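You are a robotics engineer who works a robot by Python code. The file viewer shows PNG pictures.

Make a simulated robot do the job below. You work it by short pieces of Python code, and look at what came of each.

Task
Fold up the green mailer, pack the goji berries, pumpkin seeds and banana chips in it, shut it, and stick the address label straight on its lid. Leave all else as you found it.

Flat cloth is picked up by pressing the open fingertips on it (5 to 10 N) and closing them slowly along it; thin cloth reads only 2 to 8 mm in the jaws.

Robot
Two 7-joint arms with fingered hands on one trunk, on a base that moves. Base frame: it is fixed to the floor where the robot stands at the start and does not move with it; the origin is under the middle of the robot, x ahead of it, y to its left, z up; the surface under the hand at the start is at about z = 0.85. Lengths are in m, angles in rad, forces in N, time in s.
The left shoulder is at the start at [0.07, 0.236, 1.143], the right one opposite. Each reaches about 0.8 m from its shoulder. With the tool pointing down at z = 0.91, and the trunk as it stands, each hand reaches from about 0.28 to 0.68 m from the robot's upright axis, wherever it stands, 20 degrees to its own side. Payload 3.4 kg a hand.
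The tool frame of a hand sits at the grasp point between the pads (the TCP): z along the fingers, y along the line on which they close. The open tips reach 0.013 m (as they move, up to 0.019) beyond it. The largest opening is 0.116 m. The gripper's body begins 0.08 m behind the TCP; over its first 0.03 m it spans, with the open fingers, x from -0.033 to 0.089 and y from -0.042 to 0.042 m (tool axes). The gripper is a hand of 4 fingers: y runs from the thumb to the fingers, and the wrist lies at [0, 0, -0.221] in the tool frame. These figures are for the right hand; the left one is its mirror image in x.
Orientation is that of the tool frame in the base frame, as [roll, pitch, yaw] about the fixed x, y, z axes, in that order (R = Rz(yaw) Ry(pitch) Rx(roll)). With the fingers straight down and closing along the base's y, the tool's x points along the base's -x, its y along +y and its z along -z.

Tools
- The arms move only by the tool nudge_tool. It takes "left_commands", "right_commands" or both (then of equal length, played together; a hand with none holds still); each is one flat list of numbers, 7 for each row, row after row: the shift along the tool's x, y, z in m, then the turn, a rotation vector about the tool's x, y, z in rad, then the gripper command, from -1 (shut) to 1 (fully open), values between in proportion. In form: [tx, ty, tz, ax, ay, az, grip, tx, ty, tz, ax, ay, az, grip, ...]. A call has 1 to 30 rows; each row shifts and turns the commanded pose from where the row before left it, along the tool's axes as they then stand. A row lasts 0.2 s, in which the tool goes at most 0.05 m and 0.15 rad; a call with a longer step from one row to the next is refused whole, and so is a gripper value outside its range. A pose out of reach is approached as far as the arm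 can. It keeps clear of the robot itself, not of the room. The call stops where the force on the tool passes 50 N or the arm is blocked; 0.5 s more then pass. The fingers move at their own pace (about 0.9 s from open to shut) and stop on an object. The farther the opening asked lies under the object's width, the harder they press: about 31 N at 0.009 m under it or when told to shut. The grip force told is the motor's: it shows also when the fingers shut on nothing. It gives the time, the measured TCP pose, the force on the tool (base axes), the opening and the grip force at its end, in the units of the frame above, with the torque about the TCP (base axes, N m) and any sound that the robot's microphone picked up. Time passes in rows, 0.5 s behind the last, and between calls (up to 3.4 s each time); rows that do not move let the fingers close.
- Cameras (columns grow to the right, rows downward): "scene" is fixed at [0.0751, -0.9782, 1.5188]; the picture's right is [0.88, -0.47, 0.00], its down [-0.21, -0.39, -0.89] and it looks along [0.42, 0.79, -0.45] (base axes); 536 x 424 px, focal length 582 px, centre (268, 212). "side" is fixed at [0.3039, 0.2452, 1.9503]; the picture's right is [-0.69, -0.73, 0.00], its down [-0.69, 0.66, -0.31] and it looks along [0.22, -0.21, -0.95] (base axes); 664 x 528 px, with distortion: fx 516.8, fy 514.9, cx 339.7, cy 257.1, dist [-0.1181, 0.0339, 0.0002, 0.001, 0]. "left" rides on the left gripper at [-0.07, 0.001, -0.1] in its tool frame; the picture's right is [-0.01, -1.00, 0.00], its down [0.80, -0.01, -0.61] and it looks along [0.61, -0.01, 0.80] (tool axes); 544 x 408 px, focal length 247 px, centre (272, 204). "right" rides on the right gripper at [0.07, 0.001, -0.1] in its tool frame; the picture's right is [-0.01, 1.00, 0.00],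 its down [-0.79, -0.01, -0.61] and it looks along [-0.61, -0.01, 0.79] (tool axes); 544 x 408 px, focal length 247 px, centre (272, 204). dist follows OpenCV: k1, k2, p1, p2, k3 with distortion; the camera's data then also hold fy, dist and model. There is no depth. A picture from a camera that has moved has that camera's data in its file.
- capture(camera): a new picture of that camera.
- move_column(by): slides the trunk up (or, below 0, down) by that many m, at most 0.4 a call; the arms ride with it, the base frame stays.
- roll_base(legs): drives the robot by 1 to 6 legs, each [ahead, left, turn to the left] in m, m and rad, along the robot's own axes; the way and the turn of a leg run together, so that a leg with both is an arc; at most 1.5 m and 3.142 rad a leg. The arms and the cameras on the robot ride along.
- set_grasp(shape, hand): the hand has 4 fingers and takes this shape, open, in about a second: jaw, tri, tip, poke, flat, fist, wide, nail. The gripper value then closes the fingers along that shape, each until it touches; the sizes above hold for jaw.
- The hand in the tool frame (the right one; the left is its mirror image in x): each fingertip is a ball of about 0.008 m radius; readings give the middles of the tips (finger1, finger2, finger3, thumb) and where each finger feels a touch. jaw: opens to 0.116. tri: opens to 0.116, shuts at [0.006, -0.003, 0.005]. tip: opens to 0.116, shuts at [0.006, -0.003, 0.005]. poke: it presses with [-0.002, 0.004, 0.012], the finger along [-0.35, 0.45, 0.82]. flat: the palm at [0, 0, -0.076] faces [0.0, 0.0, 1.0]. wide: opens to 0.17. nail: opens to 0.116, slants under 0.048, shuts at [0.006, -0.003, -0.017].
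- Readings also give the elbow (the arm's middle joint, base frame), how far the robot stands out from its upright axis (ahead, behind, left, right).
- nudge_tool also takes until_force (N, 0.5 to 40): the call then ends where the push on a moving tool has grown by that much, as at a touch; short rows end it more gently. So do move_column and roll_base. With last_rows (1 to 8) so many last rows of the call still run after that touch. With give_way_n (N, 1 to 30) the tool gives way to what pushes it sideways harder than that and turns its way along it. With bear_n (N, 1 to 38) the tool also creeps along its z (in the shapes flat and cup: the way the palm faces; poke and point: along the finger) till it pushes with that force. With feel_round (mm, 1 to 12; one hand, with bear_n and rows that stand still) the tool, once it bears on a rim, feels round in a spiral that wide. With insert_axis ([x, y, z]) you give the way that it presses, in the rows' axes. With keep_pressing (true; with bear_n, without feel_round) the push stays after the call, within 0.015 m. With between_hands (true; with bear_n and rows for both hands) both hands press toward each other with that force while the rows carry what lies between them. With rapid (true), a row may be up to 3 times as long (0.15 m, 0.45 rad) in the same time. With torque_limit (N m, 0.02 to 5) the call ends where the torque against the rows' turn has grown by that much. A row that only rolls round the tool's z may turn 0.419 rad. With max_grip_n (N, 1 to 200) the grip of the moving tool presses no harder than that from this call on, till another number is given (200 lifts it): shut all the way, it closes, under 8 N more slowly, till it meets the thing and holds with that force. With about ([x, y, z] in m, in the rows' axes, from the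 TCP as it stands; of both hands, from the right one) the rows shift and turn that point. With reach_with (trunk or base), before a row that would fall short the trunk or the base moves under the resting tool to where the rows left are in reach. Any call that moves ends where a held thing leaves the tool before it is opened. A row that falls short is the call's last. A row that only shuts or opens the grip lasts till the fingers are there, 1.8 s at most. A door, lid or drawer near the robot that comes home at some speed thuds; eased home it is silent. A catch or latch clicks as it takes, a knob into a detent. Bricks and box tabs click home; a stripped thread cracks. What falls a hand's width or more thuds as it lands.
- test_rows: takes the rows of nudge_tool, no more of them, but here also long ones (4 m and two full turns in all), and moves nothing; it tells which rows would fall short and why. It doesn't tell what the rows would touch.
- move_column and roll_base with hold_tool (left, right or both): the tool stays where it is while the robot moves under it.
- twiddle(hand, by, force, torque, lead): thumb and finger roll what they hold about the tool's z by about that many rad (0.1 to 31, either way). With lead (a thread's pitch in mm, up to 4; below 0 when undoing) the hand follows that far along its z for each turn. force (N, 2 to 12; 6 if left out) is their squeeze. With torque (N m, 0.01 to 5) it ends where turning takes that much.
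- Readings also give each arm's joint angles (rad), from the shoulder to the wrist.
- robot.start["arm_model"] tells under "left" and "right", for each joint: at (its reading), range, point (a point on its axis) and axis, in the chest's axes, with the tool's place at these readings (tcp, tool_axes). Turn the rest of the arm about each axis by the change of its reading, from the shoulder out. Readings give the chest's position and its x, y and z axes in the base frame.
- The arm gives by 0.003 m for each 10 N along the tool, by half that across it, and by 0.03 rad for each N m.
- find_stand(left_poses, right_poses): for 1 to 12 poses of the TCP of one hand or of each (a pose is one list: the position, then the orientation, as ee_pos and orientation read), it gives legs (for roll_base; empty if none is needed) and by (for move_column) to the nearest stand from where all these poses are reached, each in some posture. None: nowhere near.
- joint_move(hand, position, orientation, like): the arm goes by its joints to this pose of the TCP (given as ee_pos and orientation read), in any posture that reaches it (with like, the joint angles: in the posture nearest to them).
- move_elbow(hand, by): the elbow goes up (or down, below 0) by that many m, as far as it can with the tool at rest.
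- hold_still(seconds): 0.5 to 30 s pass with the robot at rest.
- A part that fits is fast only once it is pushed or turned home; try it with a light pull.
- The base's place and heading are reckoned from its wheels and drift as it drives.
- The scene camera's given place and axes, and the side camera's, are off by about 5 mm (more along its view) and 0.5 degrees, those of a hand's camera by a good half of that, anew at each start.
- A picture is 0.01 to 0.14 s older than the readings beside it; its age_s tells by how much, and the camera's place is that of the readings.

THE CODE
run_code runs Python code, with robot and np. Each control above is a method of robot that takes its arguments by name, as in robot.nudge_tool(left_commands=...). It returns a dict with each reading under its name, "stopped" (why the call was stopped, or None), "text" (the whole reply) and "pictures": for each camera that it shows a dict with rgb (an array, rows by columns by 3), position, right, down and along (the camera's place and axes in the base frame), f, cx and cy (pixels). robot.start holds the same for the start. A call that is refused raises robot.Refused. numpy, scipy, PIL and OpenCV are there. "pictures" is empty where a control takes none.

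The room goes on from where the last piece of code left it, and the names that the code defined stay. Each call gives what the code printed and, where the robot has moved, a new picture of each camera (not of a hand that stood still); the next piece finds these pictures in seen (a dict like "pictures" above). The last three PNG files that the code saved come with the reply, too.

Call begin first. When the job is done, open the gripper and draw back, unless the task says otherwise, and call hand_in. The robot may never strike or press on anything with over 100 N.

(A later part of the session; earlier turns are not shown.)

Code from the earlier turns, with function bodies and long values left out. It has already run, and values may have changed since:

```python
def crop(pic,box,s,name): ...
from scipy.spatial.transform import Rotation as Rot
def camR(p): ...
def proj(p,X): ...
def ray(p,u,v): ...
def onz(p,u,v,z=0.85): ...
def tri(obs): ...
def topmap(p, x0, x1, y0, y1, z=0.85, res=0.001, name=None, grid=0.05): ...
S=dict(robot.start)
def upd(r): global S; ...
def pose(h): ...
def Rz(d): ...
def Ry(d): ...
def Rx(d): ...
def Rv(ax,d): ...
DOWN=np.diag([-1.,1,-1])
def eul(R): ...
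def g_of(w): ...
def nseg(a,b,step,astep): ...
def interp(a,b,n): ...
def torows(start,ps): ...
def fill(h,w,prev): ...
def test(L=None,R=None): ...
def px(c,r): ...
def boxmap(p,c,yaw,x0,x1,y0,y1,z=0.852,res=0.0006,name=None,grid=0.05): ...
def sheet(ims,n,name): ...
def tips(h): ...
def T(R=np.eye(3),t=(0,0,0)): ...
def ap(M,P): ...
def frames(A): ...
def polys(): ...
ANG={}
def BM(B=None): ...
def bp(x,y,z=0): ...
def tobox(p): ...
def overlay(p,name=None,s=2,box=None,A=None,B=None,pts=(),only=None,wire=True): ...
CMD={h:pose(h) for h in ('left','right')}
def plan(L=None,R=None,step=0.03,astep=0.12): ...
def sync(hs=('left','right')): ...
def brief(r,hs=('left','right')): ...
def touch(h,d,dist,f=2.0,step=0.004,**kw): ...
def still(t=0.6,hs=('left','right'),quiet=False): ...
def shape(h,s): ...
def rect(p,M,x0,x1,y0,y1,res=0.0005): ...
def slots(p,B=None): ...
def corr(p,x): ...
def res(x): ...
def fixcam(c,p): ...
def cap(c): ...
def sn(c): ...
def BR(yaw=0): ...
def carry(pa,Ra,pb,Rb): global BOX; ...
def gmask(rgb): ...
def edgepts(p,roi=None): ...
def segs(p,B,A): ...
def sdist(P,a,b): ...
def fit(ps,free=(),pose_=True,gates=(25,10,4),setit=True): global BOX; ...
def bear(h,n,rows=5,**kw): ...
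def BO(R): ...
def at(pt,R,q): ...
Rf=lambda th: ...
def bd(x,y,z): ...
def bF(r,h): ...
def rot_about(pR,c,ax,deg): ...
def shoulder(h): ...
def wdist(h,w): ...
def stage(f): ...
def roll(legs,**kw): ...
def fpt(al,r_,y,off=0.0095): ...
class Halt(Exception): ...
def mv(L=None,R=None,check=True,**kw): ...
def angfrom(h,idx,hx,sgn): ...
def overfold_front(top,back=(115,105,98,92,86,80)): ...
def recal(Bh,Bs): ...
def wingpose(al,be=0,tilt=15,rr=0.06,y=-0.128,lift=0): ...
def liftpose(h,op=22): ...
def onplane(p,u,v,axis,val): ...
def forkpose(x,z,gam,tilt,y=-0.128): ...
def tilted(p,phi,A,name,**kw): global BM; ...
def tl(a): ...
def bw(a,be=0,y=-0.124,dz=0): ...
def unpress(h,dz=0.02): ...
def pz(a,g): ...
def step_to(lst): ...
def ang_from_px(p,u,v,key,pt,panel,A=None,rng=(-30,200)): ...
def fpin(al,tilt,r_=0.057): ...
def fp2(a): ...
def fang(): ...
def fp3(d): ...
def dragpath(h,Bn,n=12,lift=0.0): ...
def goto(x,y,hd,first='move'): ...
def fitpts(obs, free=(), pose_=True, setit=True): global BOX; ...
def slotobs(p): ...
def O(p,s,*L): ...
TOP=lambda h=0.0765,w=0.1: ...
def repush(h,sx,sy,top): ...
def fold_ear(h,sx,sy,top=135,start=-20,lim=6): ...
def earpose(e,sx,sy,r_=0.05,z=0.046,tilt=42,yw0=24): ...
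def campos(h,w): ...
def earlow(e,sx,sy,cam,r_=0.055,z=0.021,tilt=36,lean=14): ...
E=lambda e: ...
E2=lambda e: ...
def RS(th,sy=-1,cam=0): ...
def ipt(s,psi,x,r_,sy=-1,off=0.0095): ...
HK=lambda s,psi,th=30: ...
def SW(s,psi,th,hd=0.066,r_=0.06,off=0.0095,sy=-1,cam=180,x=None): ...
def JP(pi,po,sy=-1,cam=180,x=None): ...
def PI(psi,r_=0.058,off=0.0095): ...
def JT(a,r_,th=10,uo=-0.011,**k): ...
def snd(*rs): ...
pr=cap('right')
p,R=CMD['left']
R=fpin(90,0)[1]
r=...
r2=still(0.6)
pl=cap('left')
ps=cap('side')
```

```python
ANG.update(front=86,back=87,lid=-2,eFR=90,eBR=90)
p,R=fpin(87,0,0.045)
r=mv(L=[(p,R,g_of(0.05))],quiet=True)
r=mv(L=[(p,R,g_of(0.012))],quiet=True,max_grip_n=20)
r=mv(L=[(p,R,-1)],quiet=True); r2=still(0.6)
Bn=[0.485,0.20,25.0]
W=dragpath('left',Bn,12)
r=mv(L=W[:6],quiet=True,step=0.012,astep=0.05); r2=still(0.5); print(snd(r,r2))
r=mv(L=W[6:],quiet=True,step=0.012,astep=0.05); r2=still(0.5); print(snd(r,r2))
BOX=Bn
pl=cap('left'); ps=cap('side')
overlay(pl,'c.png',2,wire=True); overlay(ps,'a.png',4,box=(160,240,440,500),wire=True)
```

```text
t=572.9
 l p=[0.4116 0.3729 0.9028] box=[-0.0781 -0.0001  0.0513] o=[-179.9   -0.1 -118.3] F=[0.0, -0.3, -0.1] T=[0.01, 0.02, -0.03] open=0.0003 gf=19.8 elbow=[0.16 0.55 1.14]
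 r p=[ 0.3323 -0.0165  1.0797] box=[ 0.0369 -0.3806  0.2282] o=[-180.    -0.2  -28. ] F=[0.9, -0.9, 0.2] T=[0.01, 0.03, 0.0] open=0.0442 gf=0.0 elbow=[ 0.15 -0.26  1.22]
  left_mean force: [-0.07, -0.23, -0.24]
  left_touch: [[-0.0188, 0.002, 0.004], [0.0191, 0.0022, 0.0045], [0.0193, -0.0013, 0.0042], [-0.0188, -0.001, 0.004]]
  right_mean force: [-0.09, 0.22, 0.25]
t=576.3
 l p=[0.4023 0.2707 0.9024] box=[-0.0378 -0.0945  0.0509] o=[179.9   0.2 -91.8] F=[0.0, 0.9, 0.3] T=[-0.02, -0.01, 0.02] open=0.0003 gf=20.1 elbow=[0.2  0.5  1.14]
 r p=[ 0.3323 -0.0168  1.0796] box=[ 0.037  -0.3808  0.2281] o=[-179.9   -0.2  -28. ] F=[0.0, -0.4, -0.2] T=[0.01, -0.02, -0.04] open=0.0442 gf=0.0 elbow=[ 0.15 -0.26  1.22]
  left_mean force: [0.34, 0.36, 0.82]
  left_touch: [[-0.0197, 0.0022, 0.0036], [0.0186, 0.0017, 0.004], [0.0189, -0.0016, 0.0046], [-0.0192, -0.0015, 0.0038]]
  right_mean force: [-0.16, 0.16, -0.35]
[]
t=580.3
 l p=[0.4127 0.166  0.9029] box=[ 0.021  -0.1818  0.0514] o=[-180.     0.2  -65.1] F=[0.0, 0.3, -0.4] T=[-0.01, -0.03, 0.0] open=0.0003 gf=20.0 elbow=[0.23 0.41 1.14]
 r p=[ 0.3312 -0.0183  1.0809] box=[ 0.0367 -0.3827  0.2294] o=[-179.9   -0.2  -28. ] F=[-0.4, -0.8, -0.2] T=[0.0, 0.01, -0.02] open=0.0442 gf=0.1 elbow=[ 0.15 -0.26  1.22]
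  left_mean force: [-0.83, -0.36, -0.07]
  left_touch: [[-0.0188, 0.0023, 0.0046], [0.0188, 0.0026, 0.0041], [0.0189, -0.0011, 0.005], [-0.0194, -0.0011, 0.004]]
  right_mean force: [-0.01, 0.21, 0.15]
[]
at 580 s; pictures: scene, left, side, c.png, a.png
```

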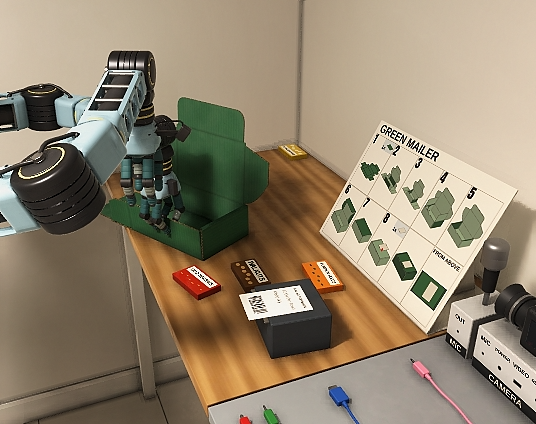

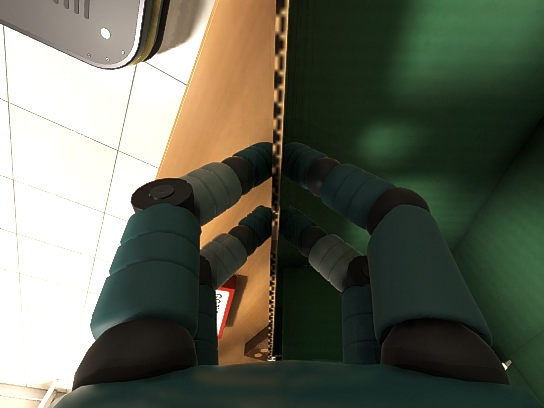

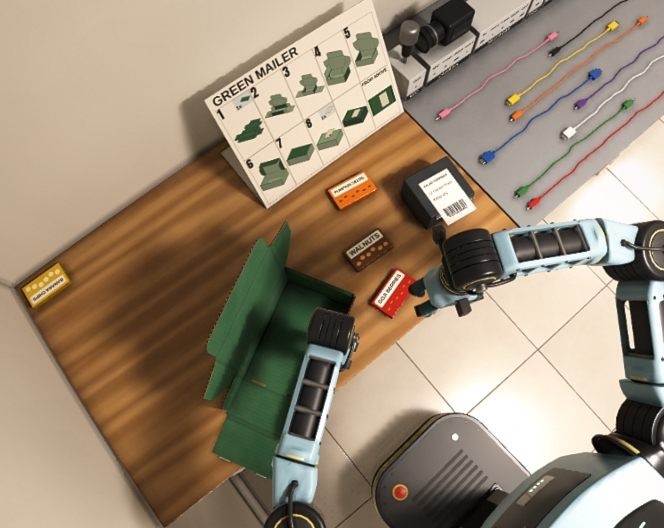

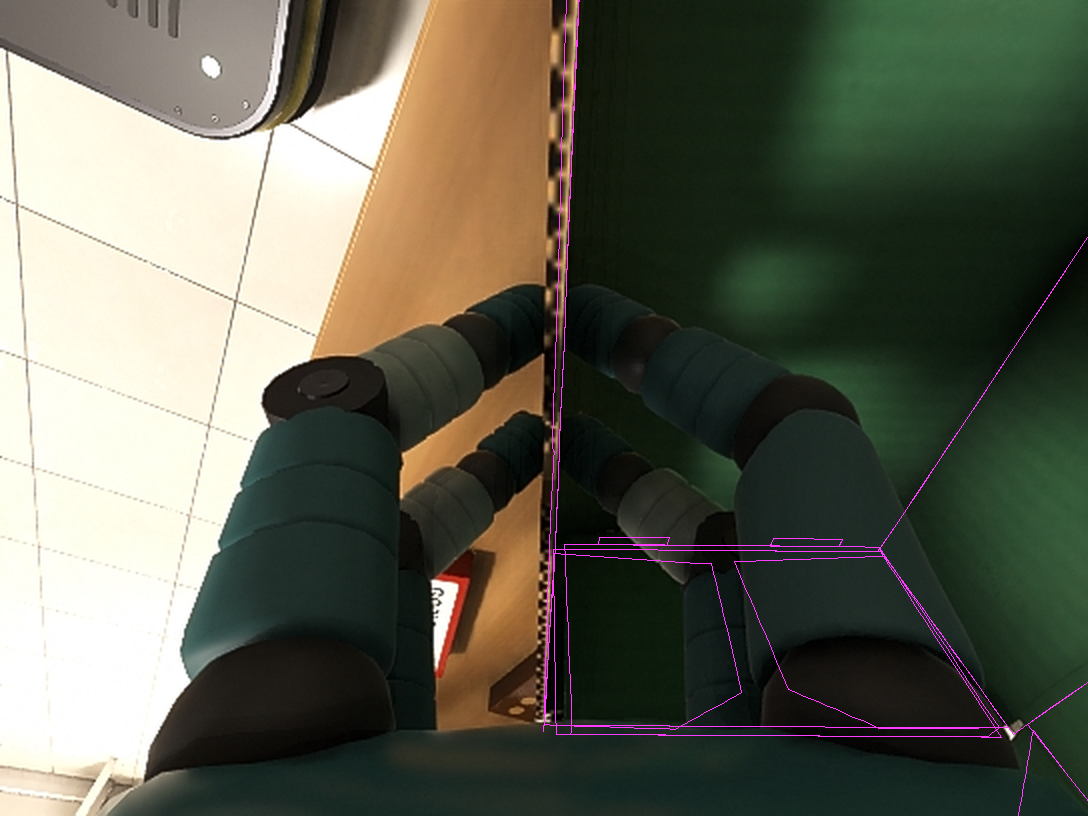

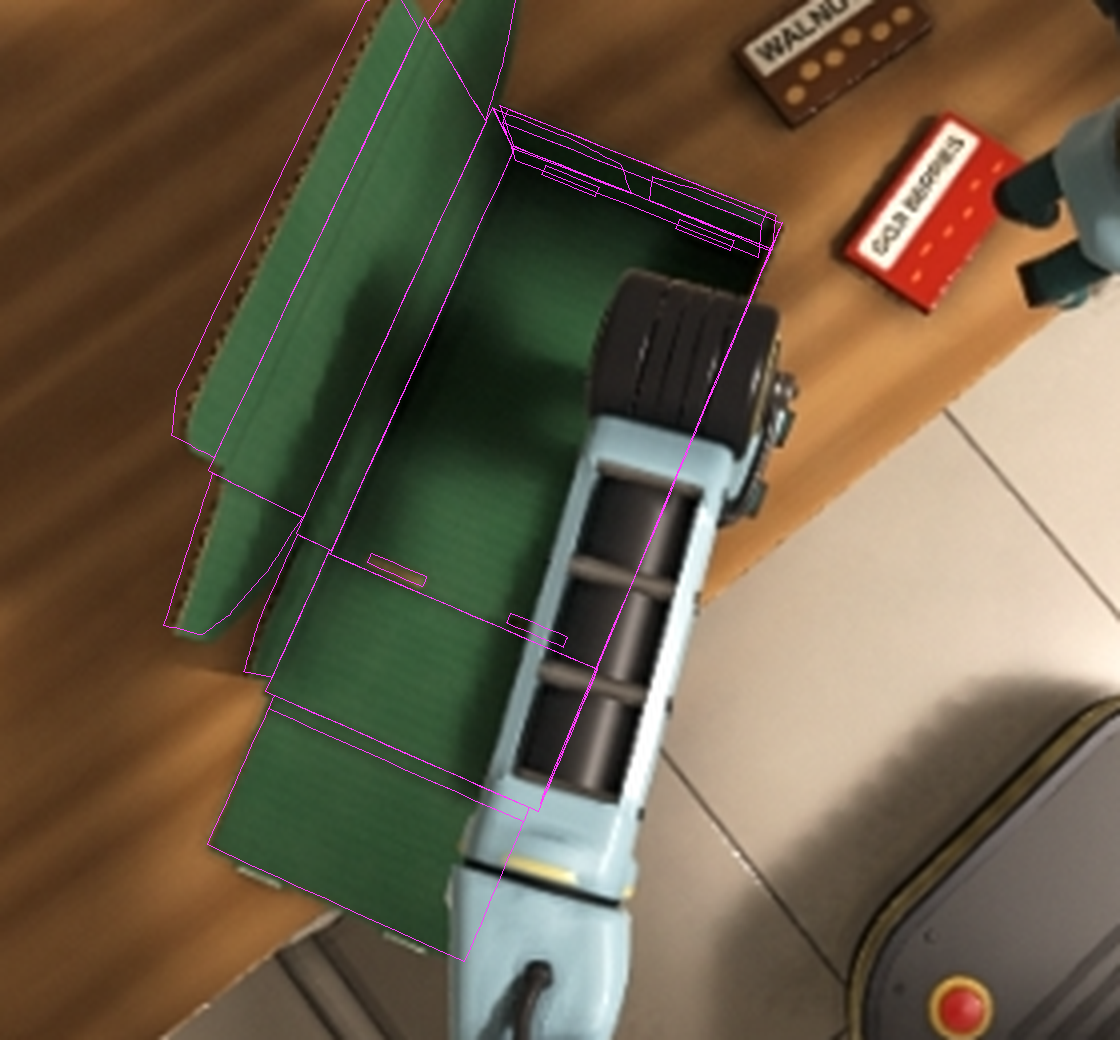

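```python
p,R=CMD['left']
r=mv(L=[(p,R,g_of(0.04))],quiet=True,max_grip_n=200)
r=mv(L=[(p+[0,0,0.07],R),(np.array([0.33,0.25,1.03]),Rz(90)@DOWN)],quiet=True); still(0.5)
goto(0.03,-0.02,22)
still(0.5)
pl=cap('left'); ps=cap('side'); pr=cap('right')
overlay(pl,'c.png',2,wire=True); overlay(pr,'b.png',2,wire=True); overlay(ps,'a.png',4,box=(160,240,440,500),wire=True)
```

```text
t=584.2
 l p=[0.3319 0.251  1.0283] box=[-0.1172  0.1109  0.1768] o=[-179.9    0.2  -90. ] F=[0.4, 0.5, -0.3] T=[0.0, 0.0, 0.02] open=0.0400 gf=0.0 elbow=[0.19 0.51 1.19]
 r p=[ 0.3318 -0.0166  1.0804] box=[-0.2304 -0.1316  0.2289] o=[-179.9   -0.2  -28. ] F=[-0.3, -0.1, 0.5] T=[0.01, -0.02, -0.02] open=0.0442 gf=0.0 elbow=[ 0.15 -0.26  1.22]
  left_mean force: [0.32, 0.3, 0.09]
  right_mean force: [0.23, -0.05, -0.36]
robot [0.0366, -0.0175, 0.398] [0.544, 0.263, 0.439, 0.461] None
t=588.6
 l p=[0.4069 0.263  1.0283] box=[-0.0442  0.0901  0.1768] o=[-179.9    0.2  -66.6] F=[-0.6, -0.4, 0.4] T=[0.01, -0.01, 0.0] open=0.0400 gf=0.0 elbow=[0.17 0.44 1.19]
 r p=[0.514  0.0154 1.0801] box=[-0.0517 -0.1796  0.2286] o=[179.8  -0.1  -4.6] F=[0.7, 0.8, 0.0] T=[0.0, -0.03, 0.01] open=0.0442 gf=0.1 elbow=[ 0.45 -0.27  1.22]
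  left_mean force: [-0.07, 0.31, 0.61]
  right_mean force: [0.11, 0.08, -0.1]
at 589 s; pictures: scene, right, left, side, c.png, b.png, a.png
```

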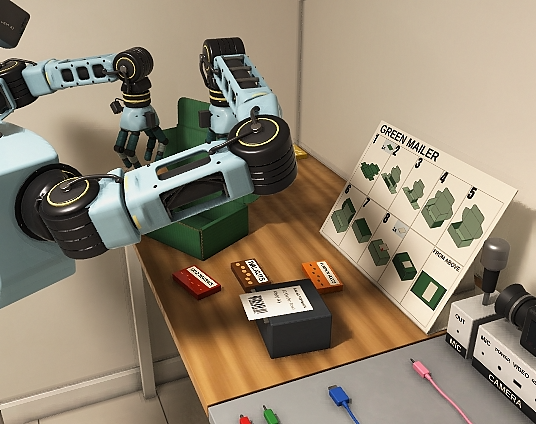

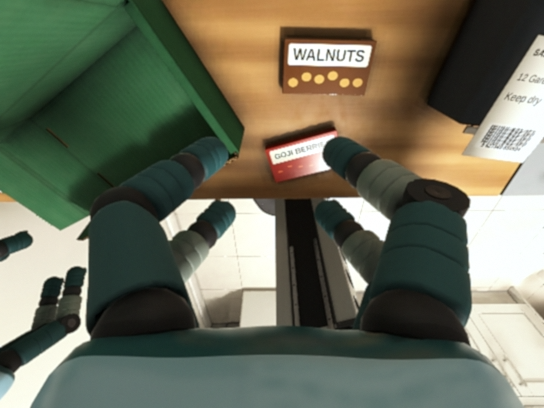

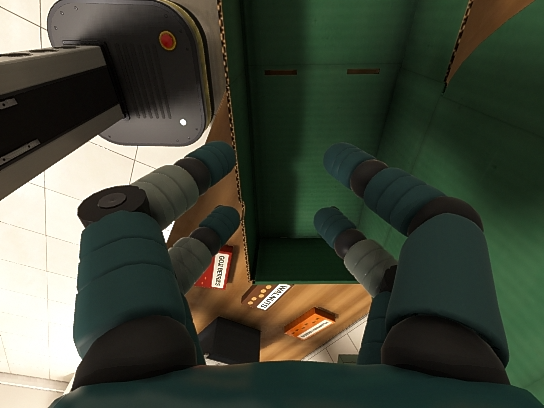

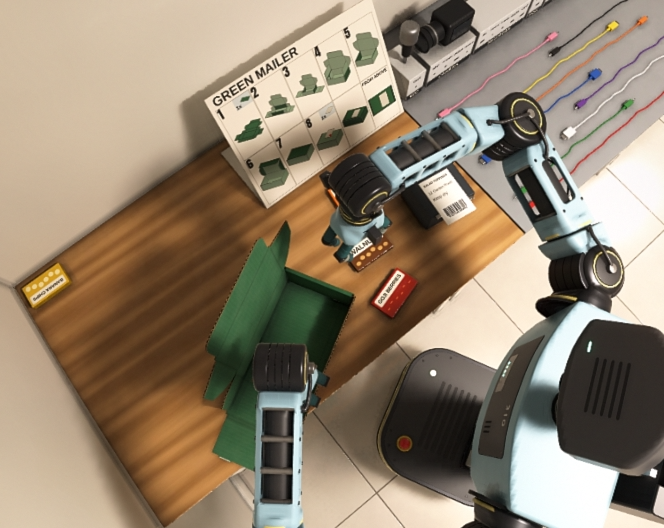

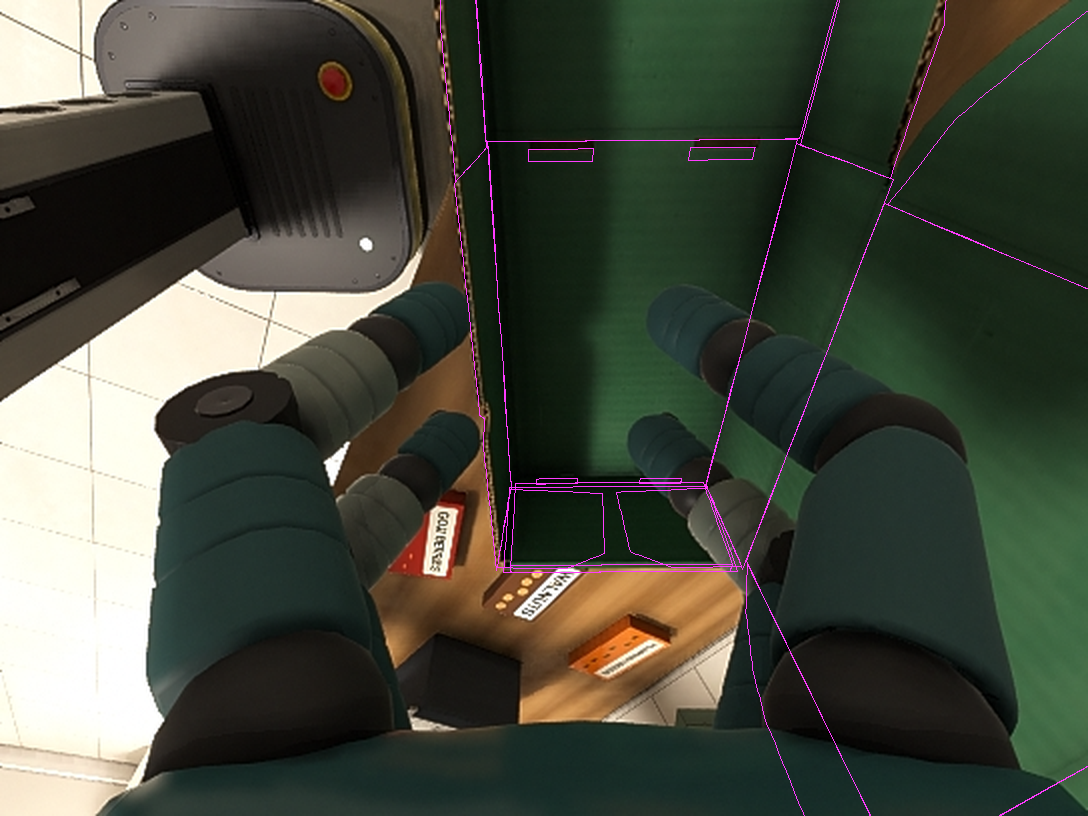

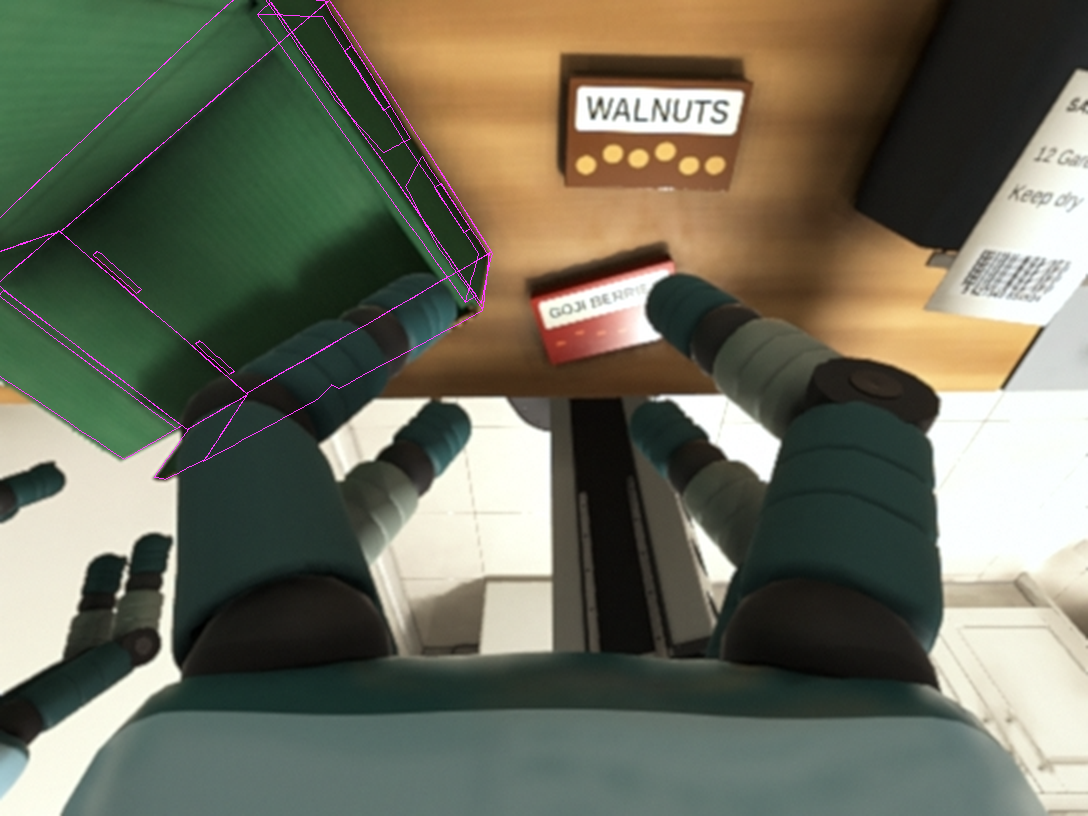

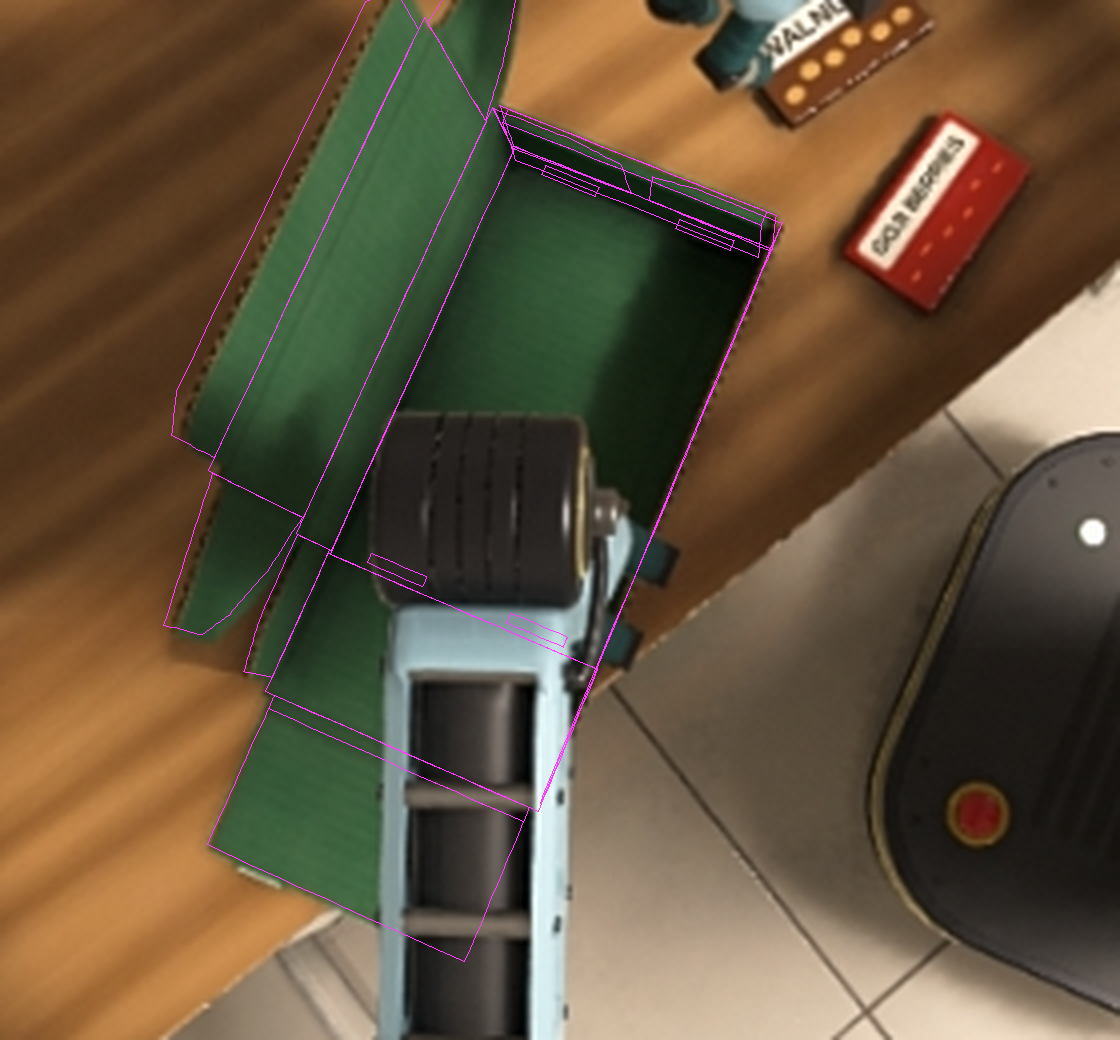

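```python
sl=slots(pl); print([(s[0],s[1],s[2].round(1),s[3].round(4)) for s in sl])
ANG.update(front=86,back=89,lid=-1)
fitpts(O(pl,2,(562.5,144.5,'base',[-0.04,0.114,0.001]),(726,143.5,'base',[0.04,0.114,0.001]),(500,565,'front',[0.077,0.1185,0]),(445,60,'front',TOP()),(938,10,'back',TOP()),(620,568,'sR',TOP(0.0785)))+O(pr,2,(488,256,'base',[-0.077,-0.122,0]),(122,460,'iL',[0.074,0.072,0])),free=('front','back'))
RL=BO(Rz(90)@DOWN)
r=mv(L=[(bp(-0.08,0.26,0.19),RL)],R=[(bp(-0.06,-0.12,0.17),BO(Rz(120)@DOWN),g_of(0.08))],quiet=True)
r=mv(R=[(bp(-0.015,-0.06,0.12),RL,g_of(0.08)),(bp(-0.003,-0.06,0.06),RL,g_of(0.09)),(bp(0,-0.06,0.024),RL,g_of(0.108))],quiet=True); still(0.5)
pr=cap('right'); pl=cap('left')
overlay(pl,'c.png',2,wire=True); overlay(pr,'b.png',2,wire=True)
```

```text
[(1, 1, array([363.7,  71.3]), array([0.0415, 0.1193, 0.001 ])), (-1, 1, array([280.8,  72.6]), array([-0.0397,  0.1189,  0.001 ]))]
fitpts [ 0.4834  0.205  25.0942] {'front': np.float64(86.7), 'back': np.float64(91.8)} res [-0.3  0.1 -0.4 -0.3 -0.6  0.4  0.3 -0.  -0.5 -0.3 -0.7 -0.7  0.7]
t=594.1
 l p=[0.298  0.4068 1.0409] box=[-0.0823  0.2614  0.1894] o=[-180.     0.1  -64.8] F=[-0.3, 0.5, 0.7] T=[0.01, -0.02, 0.0] open=0.0400 gf=0.0 elbow=[0.02 0.5  1.17]
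 r p=[0.5084 0.151  0.8767] box=[-0.0002 -0.0595  0.0252] o=[-180.     0.1  -64.9] F=[1.0, 0.1, 0.2] T=[0.01, 0.01, -0.01] open=0.1094 gf=0.1 elbow=[ 0.46 -0.15  1.15]
  left_mean force: [-0.06, -0.09, 0.31]
  right_mean force: [0.57, 0.08, 0.04]
at 594 s; pictures: scene, right, left, side, c.png, b.png
```

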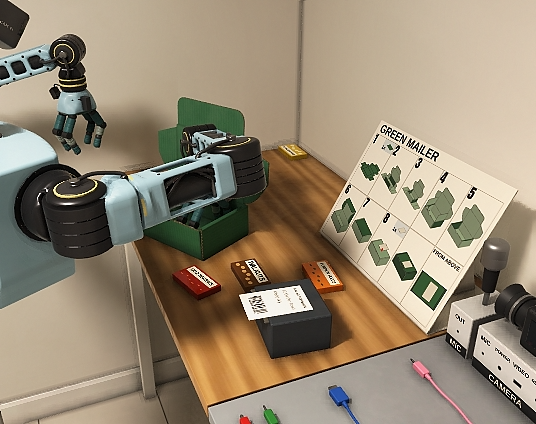

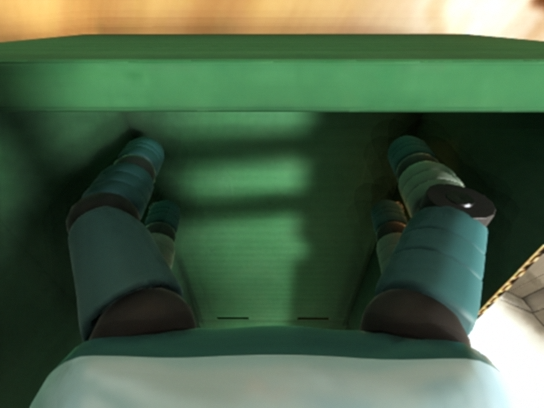

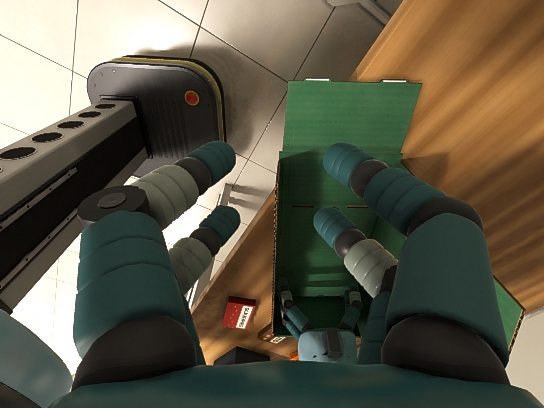

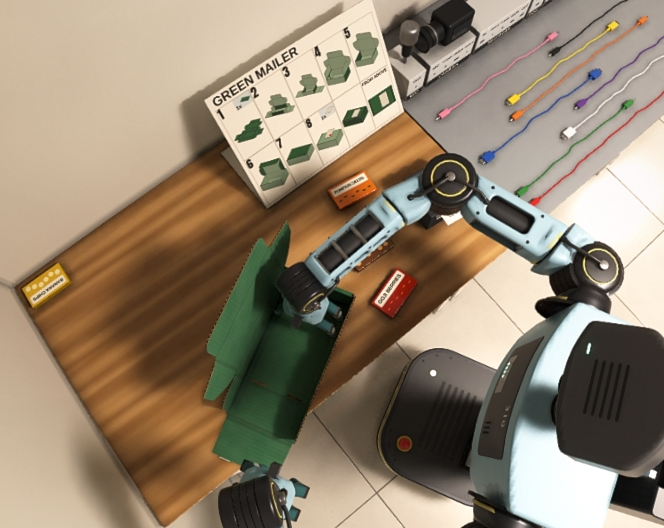

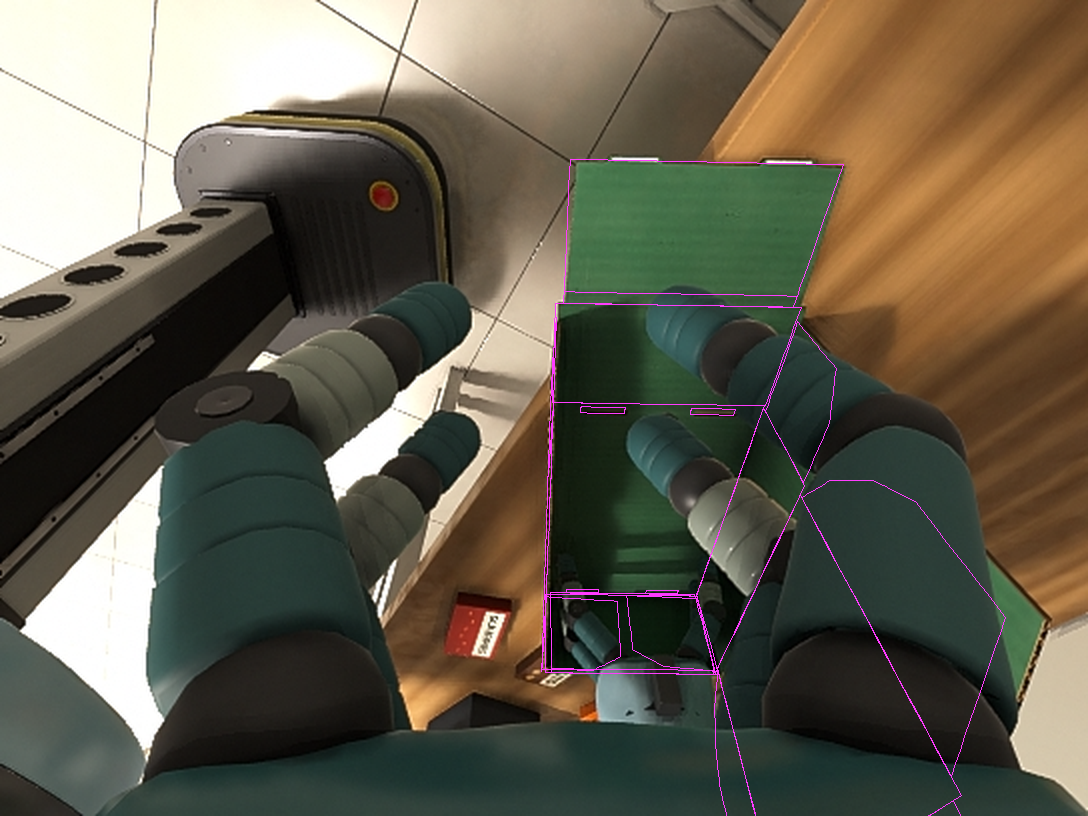

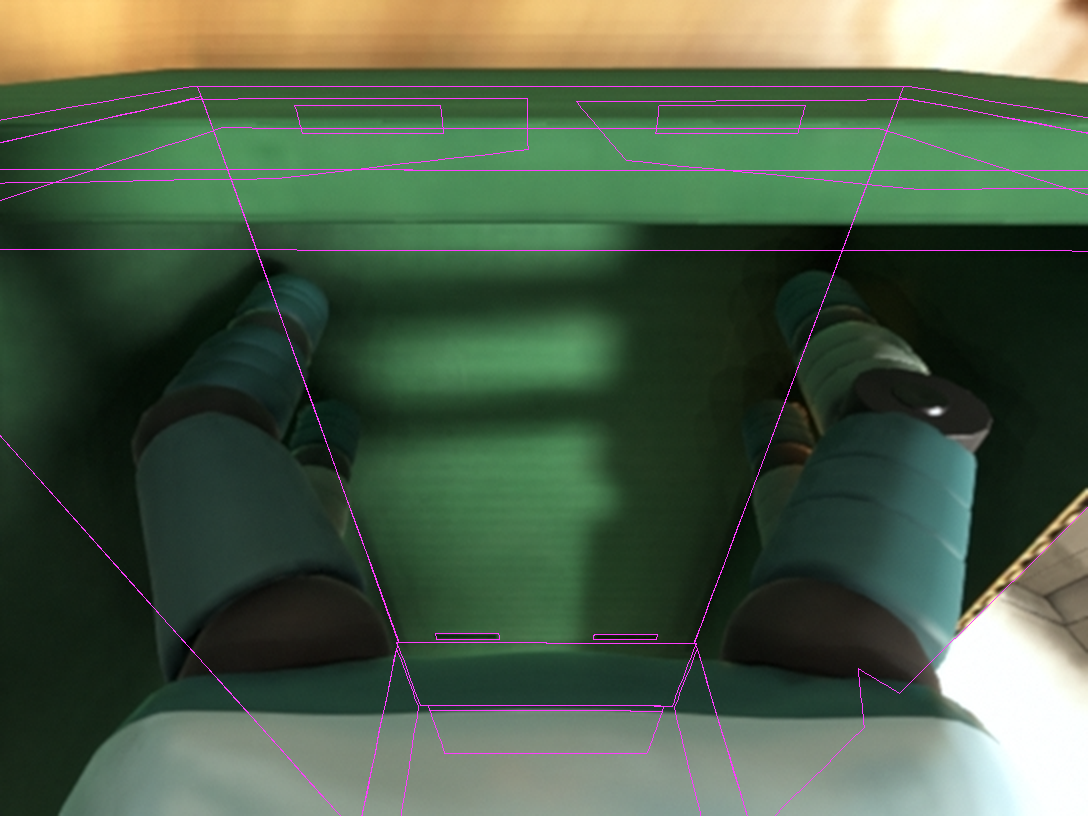

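```python
r=touch('right',[0,0,-1],0.02,f=4)
r=bear('right',22,rows=12,keep_pressing=True)
for sx,cam in ((1,0),(1,180),(-1,0),(-1,180)):
    W=[earlow(e,sx,1,cam,lean=12) for e in (-18,0,25,50,75)]
    print(sx,cam,[round(wdist('left',w),3) for w in W])
    t=test(L=[(W[0][0]+[0,0,0.1],W[0][1])]+W)
for sx in (1,-1):
    W=[earpose(e,sx,1,yw0=0,z=0.043,tilt=48) for e in (40,70,100,132)]
    print(sx,[round(wdist('left',w),3) for w in W]); t=test(L=[(W[0][0]+[0,0,0.1],W[0][1])]+W)
```

```text
t=595.7 STOP:stopped in row 5 (right hand): the force on the tool changed by as much as was asked; the commanded pose now lies on the row's line, as far along as t
 r p=[0.5075 0.151  0.8655] box=[-0.001  -0.0591  0.014 ] o=[-180.     0.1  -64.9] F=[0.4, -0.9, 1.4] T=[0.02, 0.01, 0.01] open=0.1083 gf=0.0 elbow=[ 0.46 -0.15  1.15]
  right_touch: [None, [-0.0188, 0.0616, 0.012], None, [0.0186, -0.0617, 0.0116]]
t=598.8
 r p=[0.506  0.1506 0.8625] box=[-0.0026 -0.0588  0.011 ] o=[-179.9    0.3  -64.7] F=[1.0, -1.6, 22.8] T=[0.04, 0.23, -0.02] open=0.1072 gf=0.0 elbow=[ 0.46 -0.15  1.14]
  left_mean force: [0.06, 0.1, 0.02]
  right_mean force: [1.58, -0.83, 19.71]
  right_still pressing with: 22
  right_touch: [[0.019, 0.0614, 0.0104], [-0.0177, 0.0665, 0.0105], [-0.0181, -0.0651, 0.0102], [0.0186, -0.0646, 0.0093]]
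1 0 [np.float64(0.596), np.float64(0.581), np.float64(0.557), np.float64(0.534), np.float64(0.517)]
left hand would fall short: row 2 (row 2: the arm is stretched; short by 0.063 m and 0.0 rad; another posture of the arm reaches the last pose; with reach_with the robot looks for a place from which the rows are in reach)
left fingertips at the last pose, as now bent (base frame): [[0.464, 0.38, 0.849], [0.43, 0.364, 0.856], [0.456, 0.325, 0.888], [0.489, 0.342, 0.881]]
1 180 [np.float64(0.596), np.float64(0.581), np.float64(0.557), np.float64(0.534), np.float64(0.517)]
left hand would fall short: row 2 (row 2: the arm is stretched; short by 0.063 m and 0.0 rad; another posture of the arm reaches the last pose; with reach_with the robot looks for a place from which the rows are in reach)
left fingertips at the last pose, as now bent (base frame): [[0.456, 0.326, 0.889], [0.489, 0.341, 0.88], [0.464, 0.379, 0.848], [0.43, 0.364, 0.857]]
-1 0 [np.float64(0.292), np.float64(0.309), np.float64(0.331), np.float64(0.349), np.float64(0.36)]
every row is in reach
left fingertips at the last pose, as now bent (base frame): [[0.391, 0.346, 0.857], [0.358, 0.33, 0.848], [0.371, 0.286, 0.88], [0.405, 0.302, 0.889]]
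-1 180 [np.float64(0.292), np.float64(0.309), np.float64(0.331), np.float64(0.349), np.float64(0.36)]
every row is in reach
left fingertips at the last pose, as now bent (base frame): [[0.371, 0.286, 0.881], [0.405, 0.302, 0.888], [0.392, 0.346, 0.856], [0.358, 0.33, 0.849]]
1 [np.float64(0.508), np.float64(0.486), np.float64(0.464), np.float64(0.464)]
every row is in reach
left fingertips at the last pose, as now bent (base frame): [[0.427, 0.31, 0.866], [0.438, 0.286, 0.894], [0.489, 0.31, 0.894], [0.478, 0.334, 0.866]]
-1 [np.float64(0.403), np.float64(0.415), np.float64(0.427), np.float64(0.419)]
every row is in reach
left fingertips at the last pose, as now bent (base frame): [[0.385, 0.29, 0.866], [0.396, 0.266, 0.894], [0.446, 0.29, 0.894], [0.435, 0.314, 0.866]]
at 599 s; pictures: scene, right, side
```

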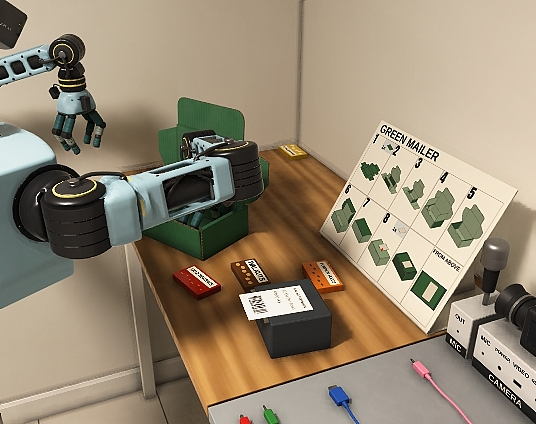

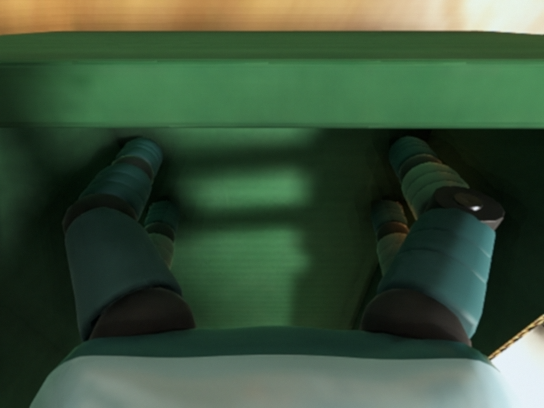

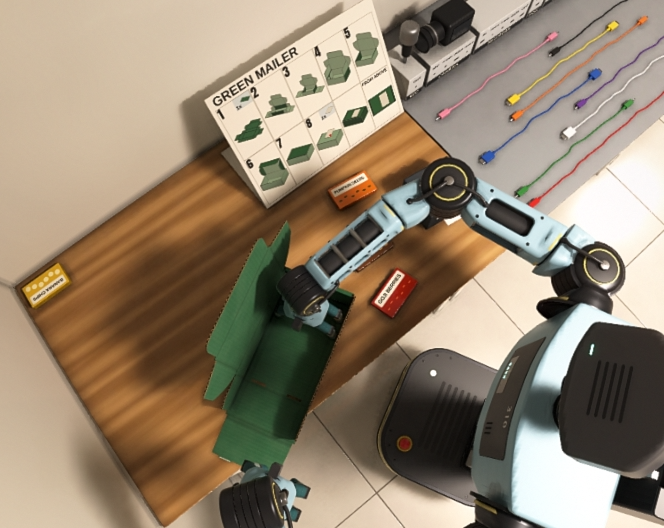

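```python
def ear1(h,sx,sy,cam,lean=12,start=-18,lim=5):
    K=h[0].upper(); E=lambda e:earlow(e,sx,sy,cam,lean=lean)
    p,R=E(start); a=bd(0,sy*0.05,0.0)
    r=mv(**{K:[(p+a+[0,0,0.09],R,g_of(0.001)),(p+a+[0,0,0.01],R),(p,R)]},quiet=True); r=still(0.5,quiet=True); print('start',bF(r,h).round(1),r.get(h+'_touch'),r[h+'_elbow'])
    for es in ([-8,0,8],[16,25],[35,45],[55,65,75]):
        r=mv(**{K:[E(e) for e in es]},quiet=True); r=still(0.5,quiet=True); print(es[-1],bF(r,h).round(1),r.get(h+'_touch'))
        if np.linalg.norm(bF(r,h))>lim: raise Halt('force')
ear1('left',-1,1,0)
ANG['eFL']=75
pl=cap('left'); ps=cap('side')
overlay(pl,'c.png',2,wire=True); overlay(ps,'a.png',4,box=(160,260,440,520),wire=False)
```

```text
start [ 0.2  0.1 -0.3] None [-0.0712, 0.491, 1.1324]
8 [-0.4  0.2 -0.3] None
25 [-1.  -0.1 -0.3] None
45 [-1.2  0.3 -0.4] None
75 [-0.7  0.7  1. ] [None, None, None, [-0.0212, -0.0431, -0.0299]]
at 611 s; pictures: scene, left, side, c.png, a.png
```

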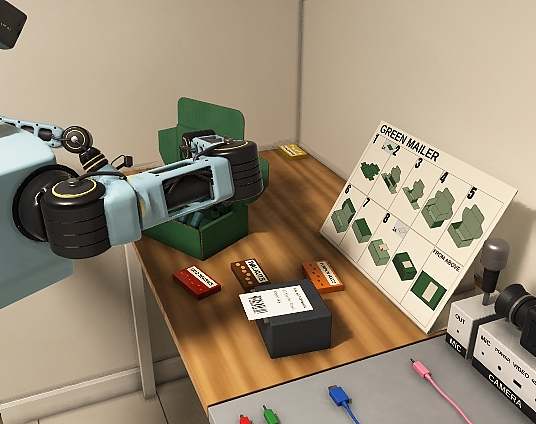

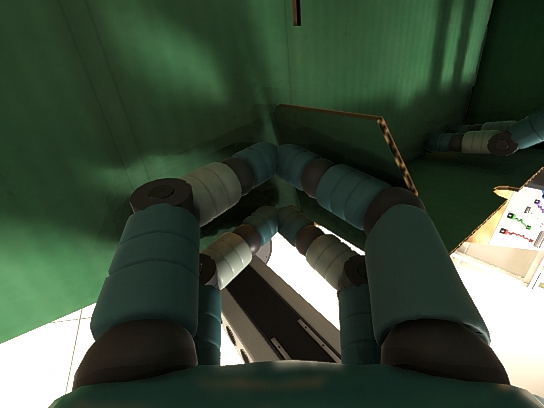

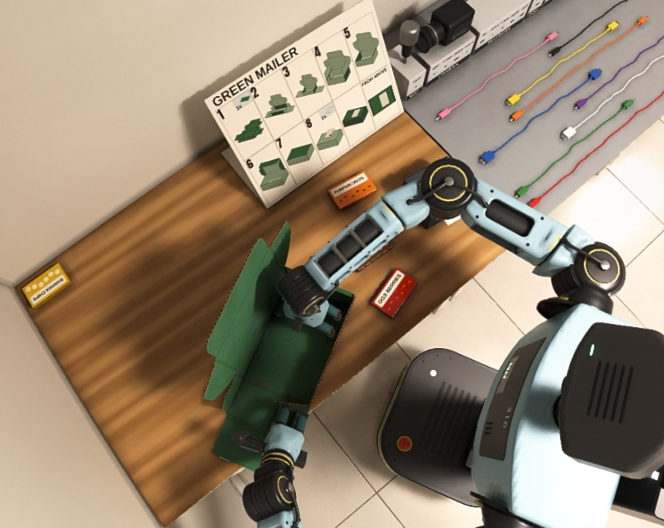

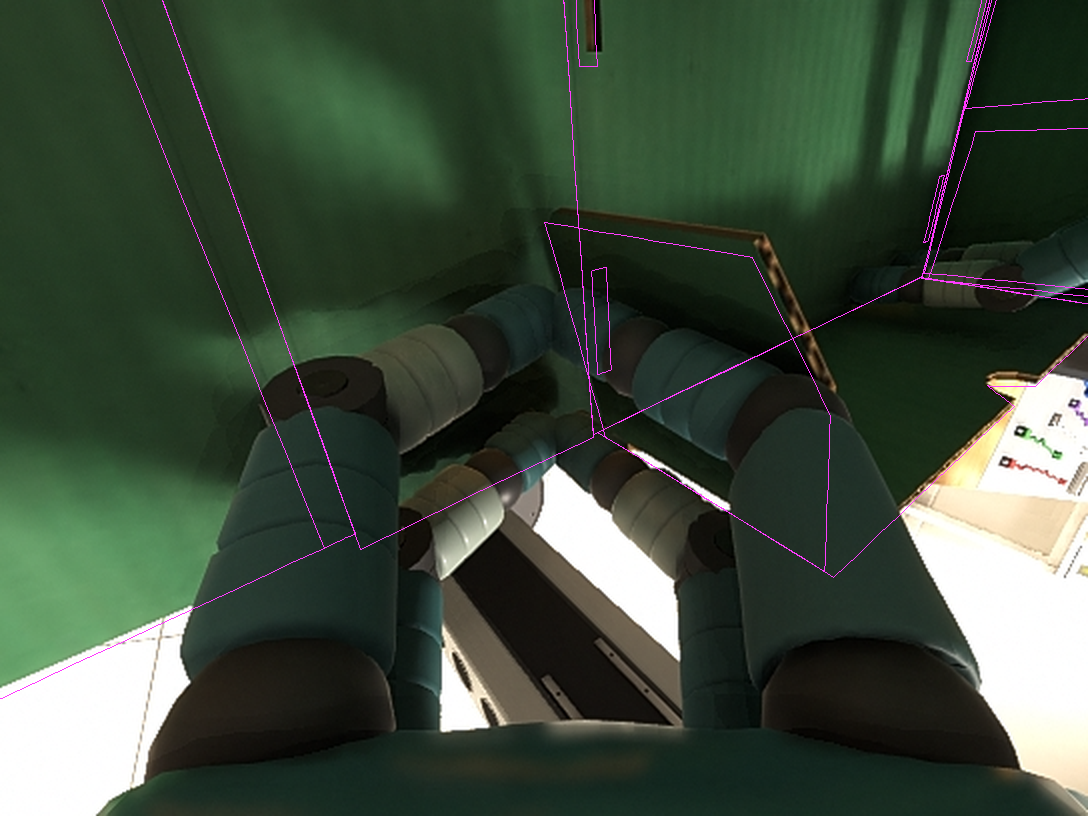

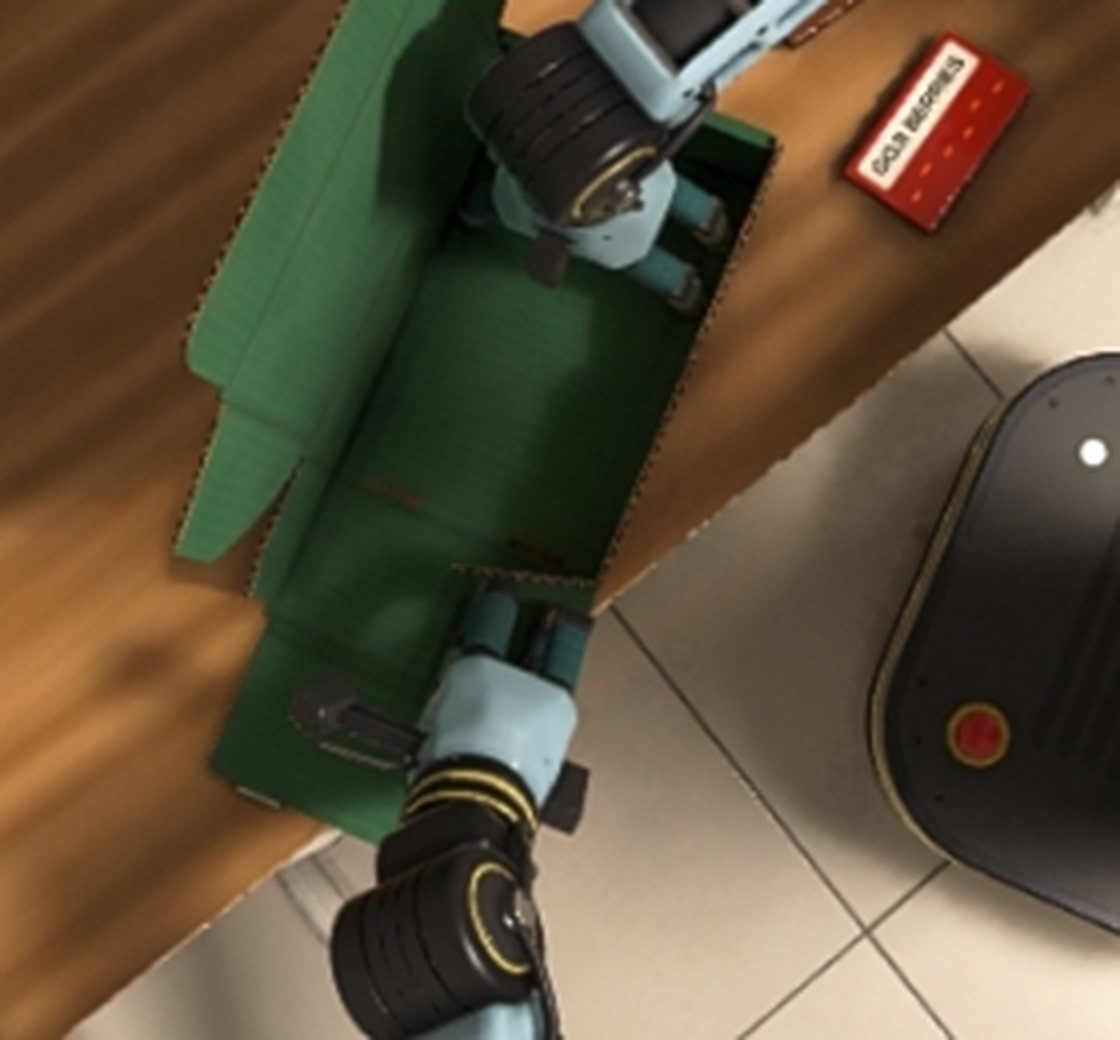

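```python
def ear2(h,sx,sy,cam,top=132,lean=12,lim=6):
    K=h[0].upper(); E1=lambda e:earlow(e,sx,sy,cam,lean=lean); E=lambda e:earpose(e,sx,sy,yw0=0,z=0.043,tilt=48)
    r=mv(**{K:[E1(60),E1(45),E1(32)]},quiet=True)
    p,R=CMD[h]; a=bd(0,sy*0.075,0.05)
    r=mv(**{K:[(p+bd(0,sy*0.05,0.01),R),(p+a+bd(0,0,0.03),R)]},quiet=True)
    p,R=E(30)
    r=mv(**{K:[(p+bd(0,sy*0.06,0.06),R),(p+bd(0,sy*0.04,0.003),R),(p,R)]},quiet=True); r=still(0.5,quiet=True); print('start',bF(r,h).round(1),r.get(h+'_touch'),r[h+'_elbow'])
    for es in ([42,54],[65,75,85],[95,105],[112,119,126,top]):
        r=mv(**{K:[E(e) for e in es]},quiet=True); r=still(0.5,quiet=True); print(es[-1],bF(r,h).round(1),r.get(h+'_touch'))
        if np.linalg.norm(bF(r,h))>lim: raise Halt('force')
    pk=cap(h)
    r=mv(**{K:[E(e) for e in (120,105,90,75)]+[(bp(0,sy*0.20,0.075),None)]},quiet=True); still(0.5,quiet=True)
    return pk
pk=ear2('left',-1,1,0)
ANG['eFL']=92
pl=cap('left'); ps=cap('side')
overlay(pk,'b.png',2,A={**ANG,'eFL':132}); overlay(pl,'c.png',2,wire=True); overlay(ps,'a.png',4,box=(160,260,440,520),wire=False)
```

```text
start [-0.2  0.5 -0. ] None [-0.0152, 0.5003, 1.119]
54 [-0.5  0.3 -0.1] None
85 [-0.4  0.9 -0.2] None
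105 [-0.5  0.9  0.1] None
132 [ 0.1  1.4 -0.4] None
at 629 s; pictures: scene, left, side, b.png, c.png, a.png
```

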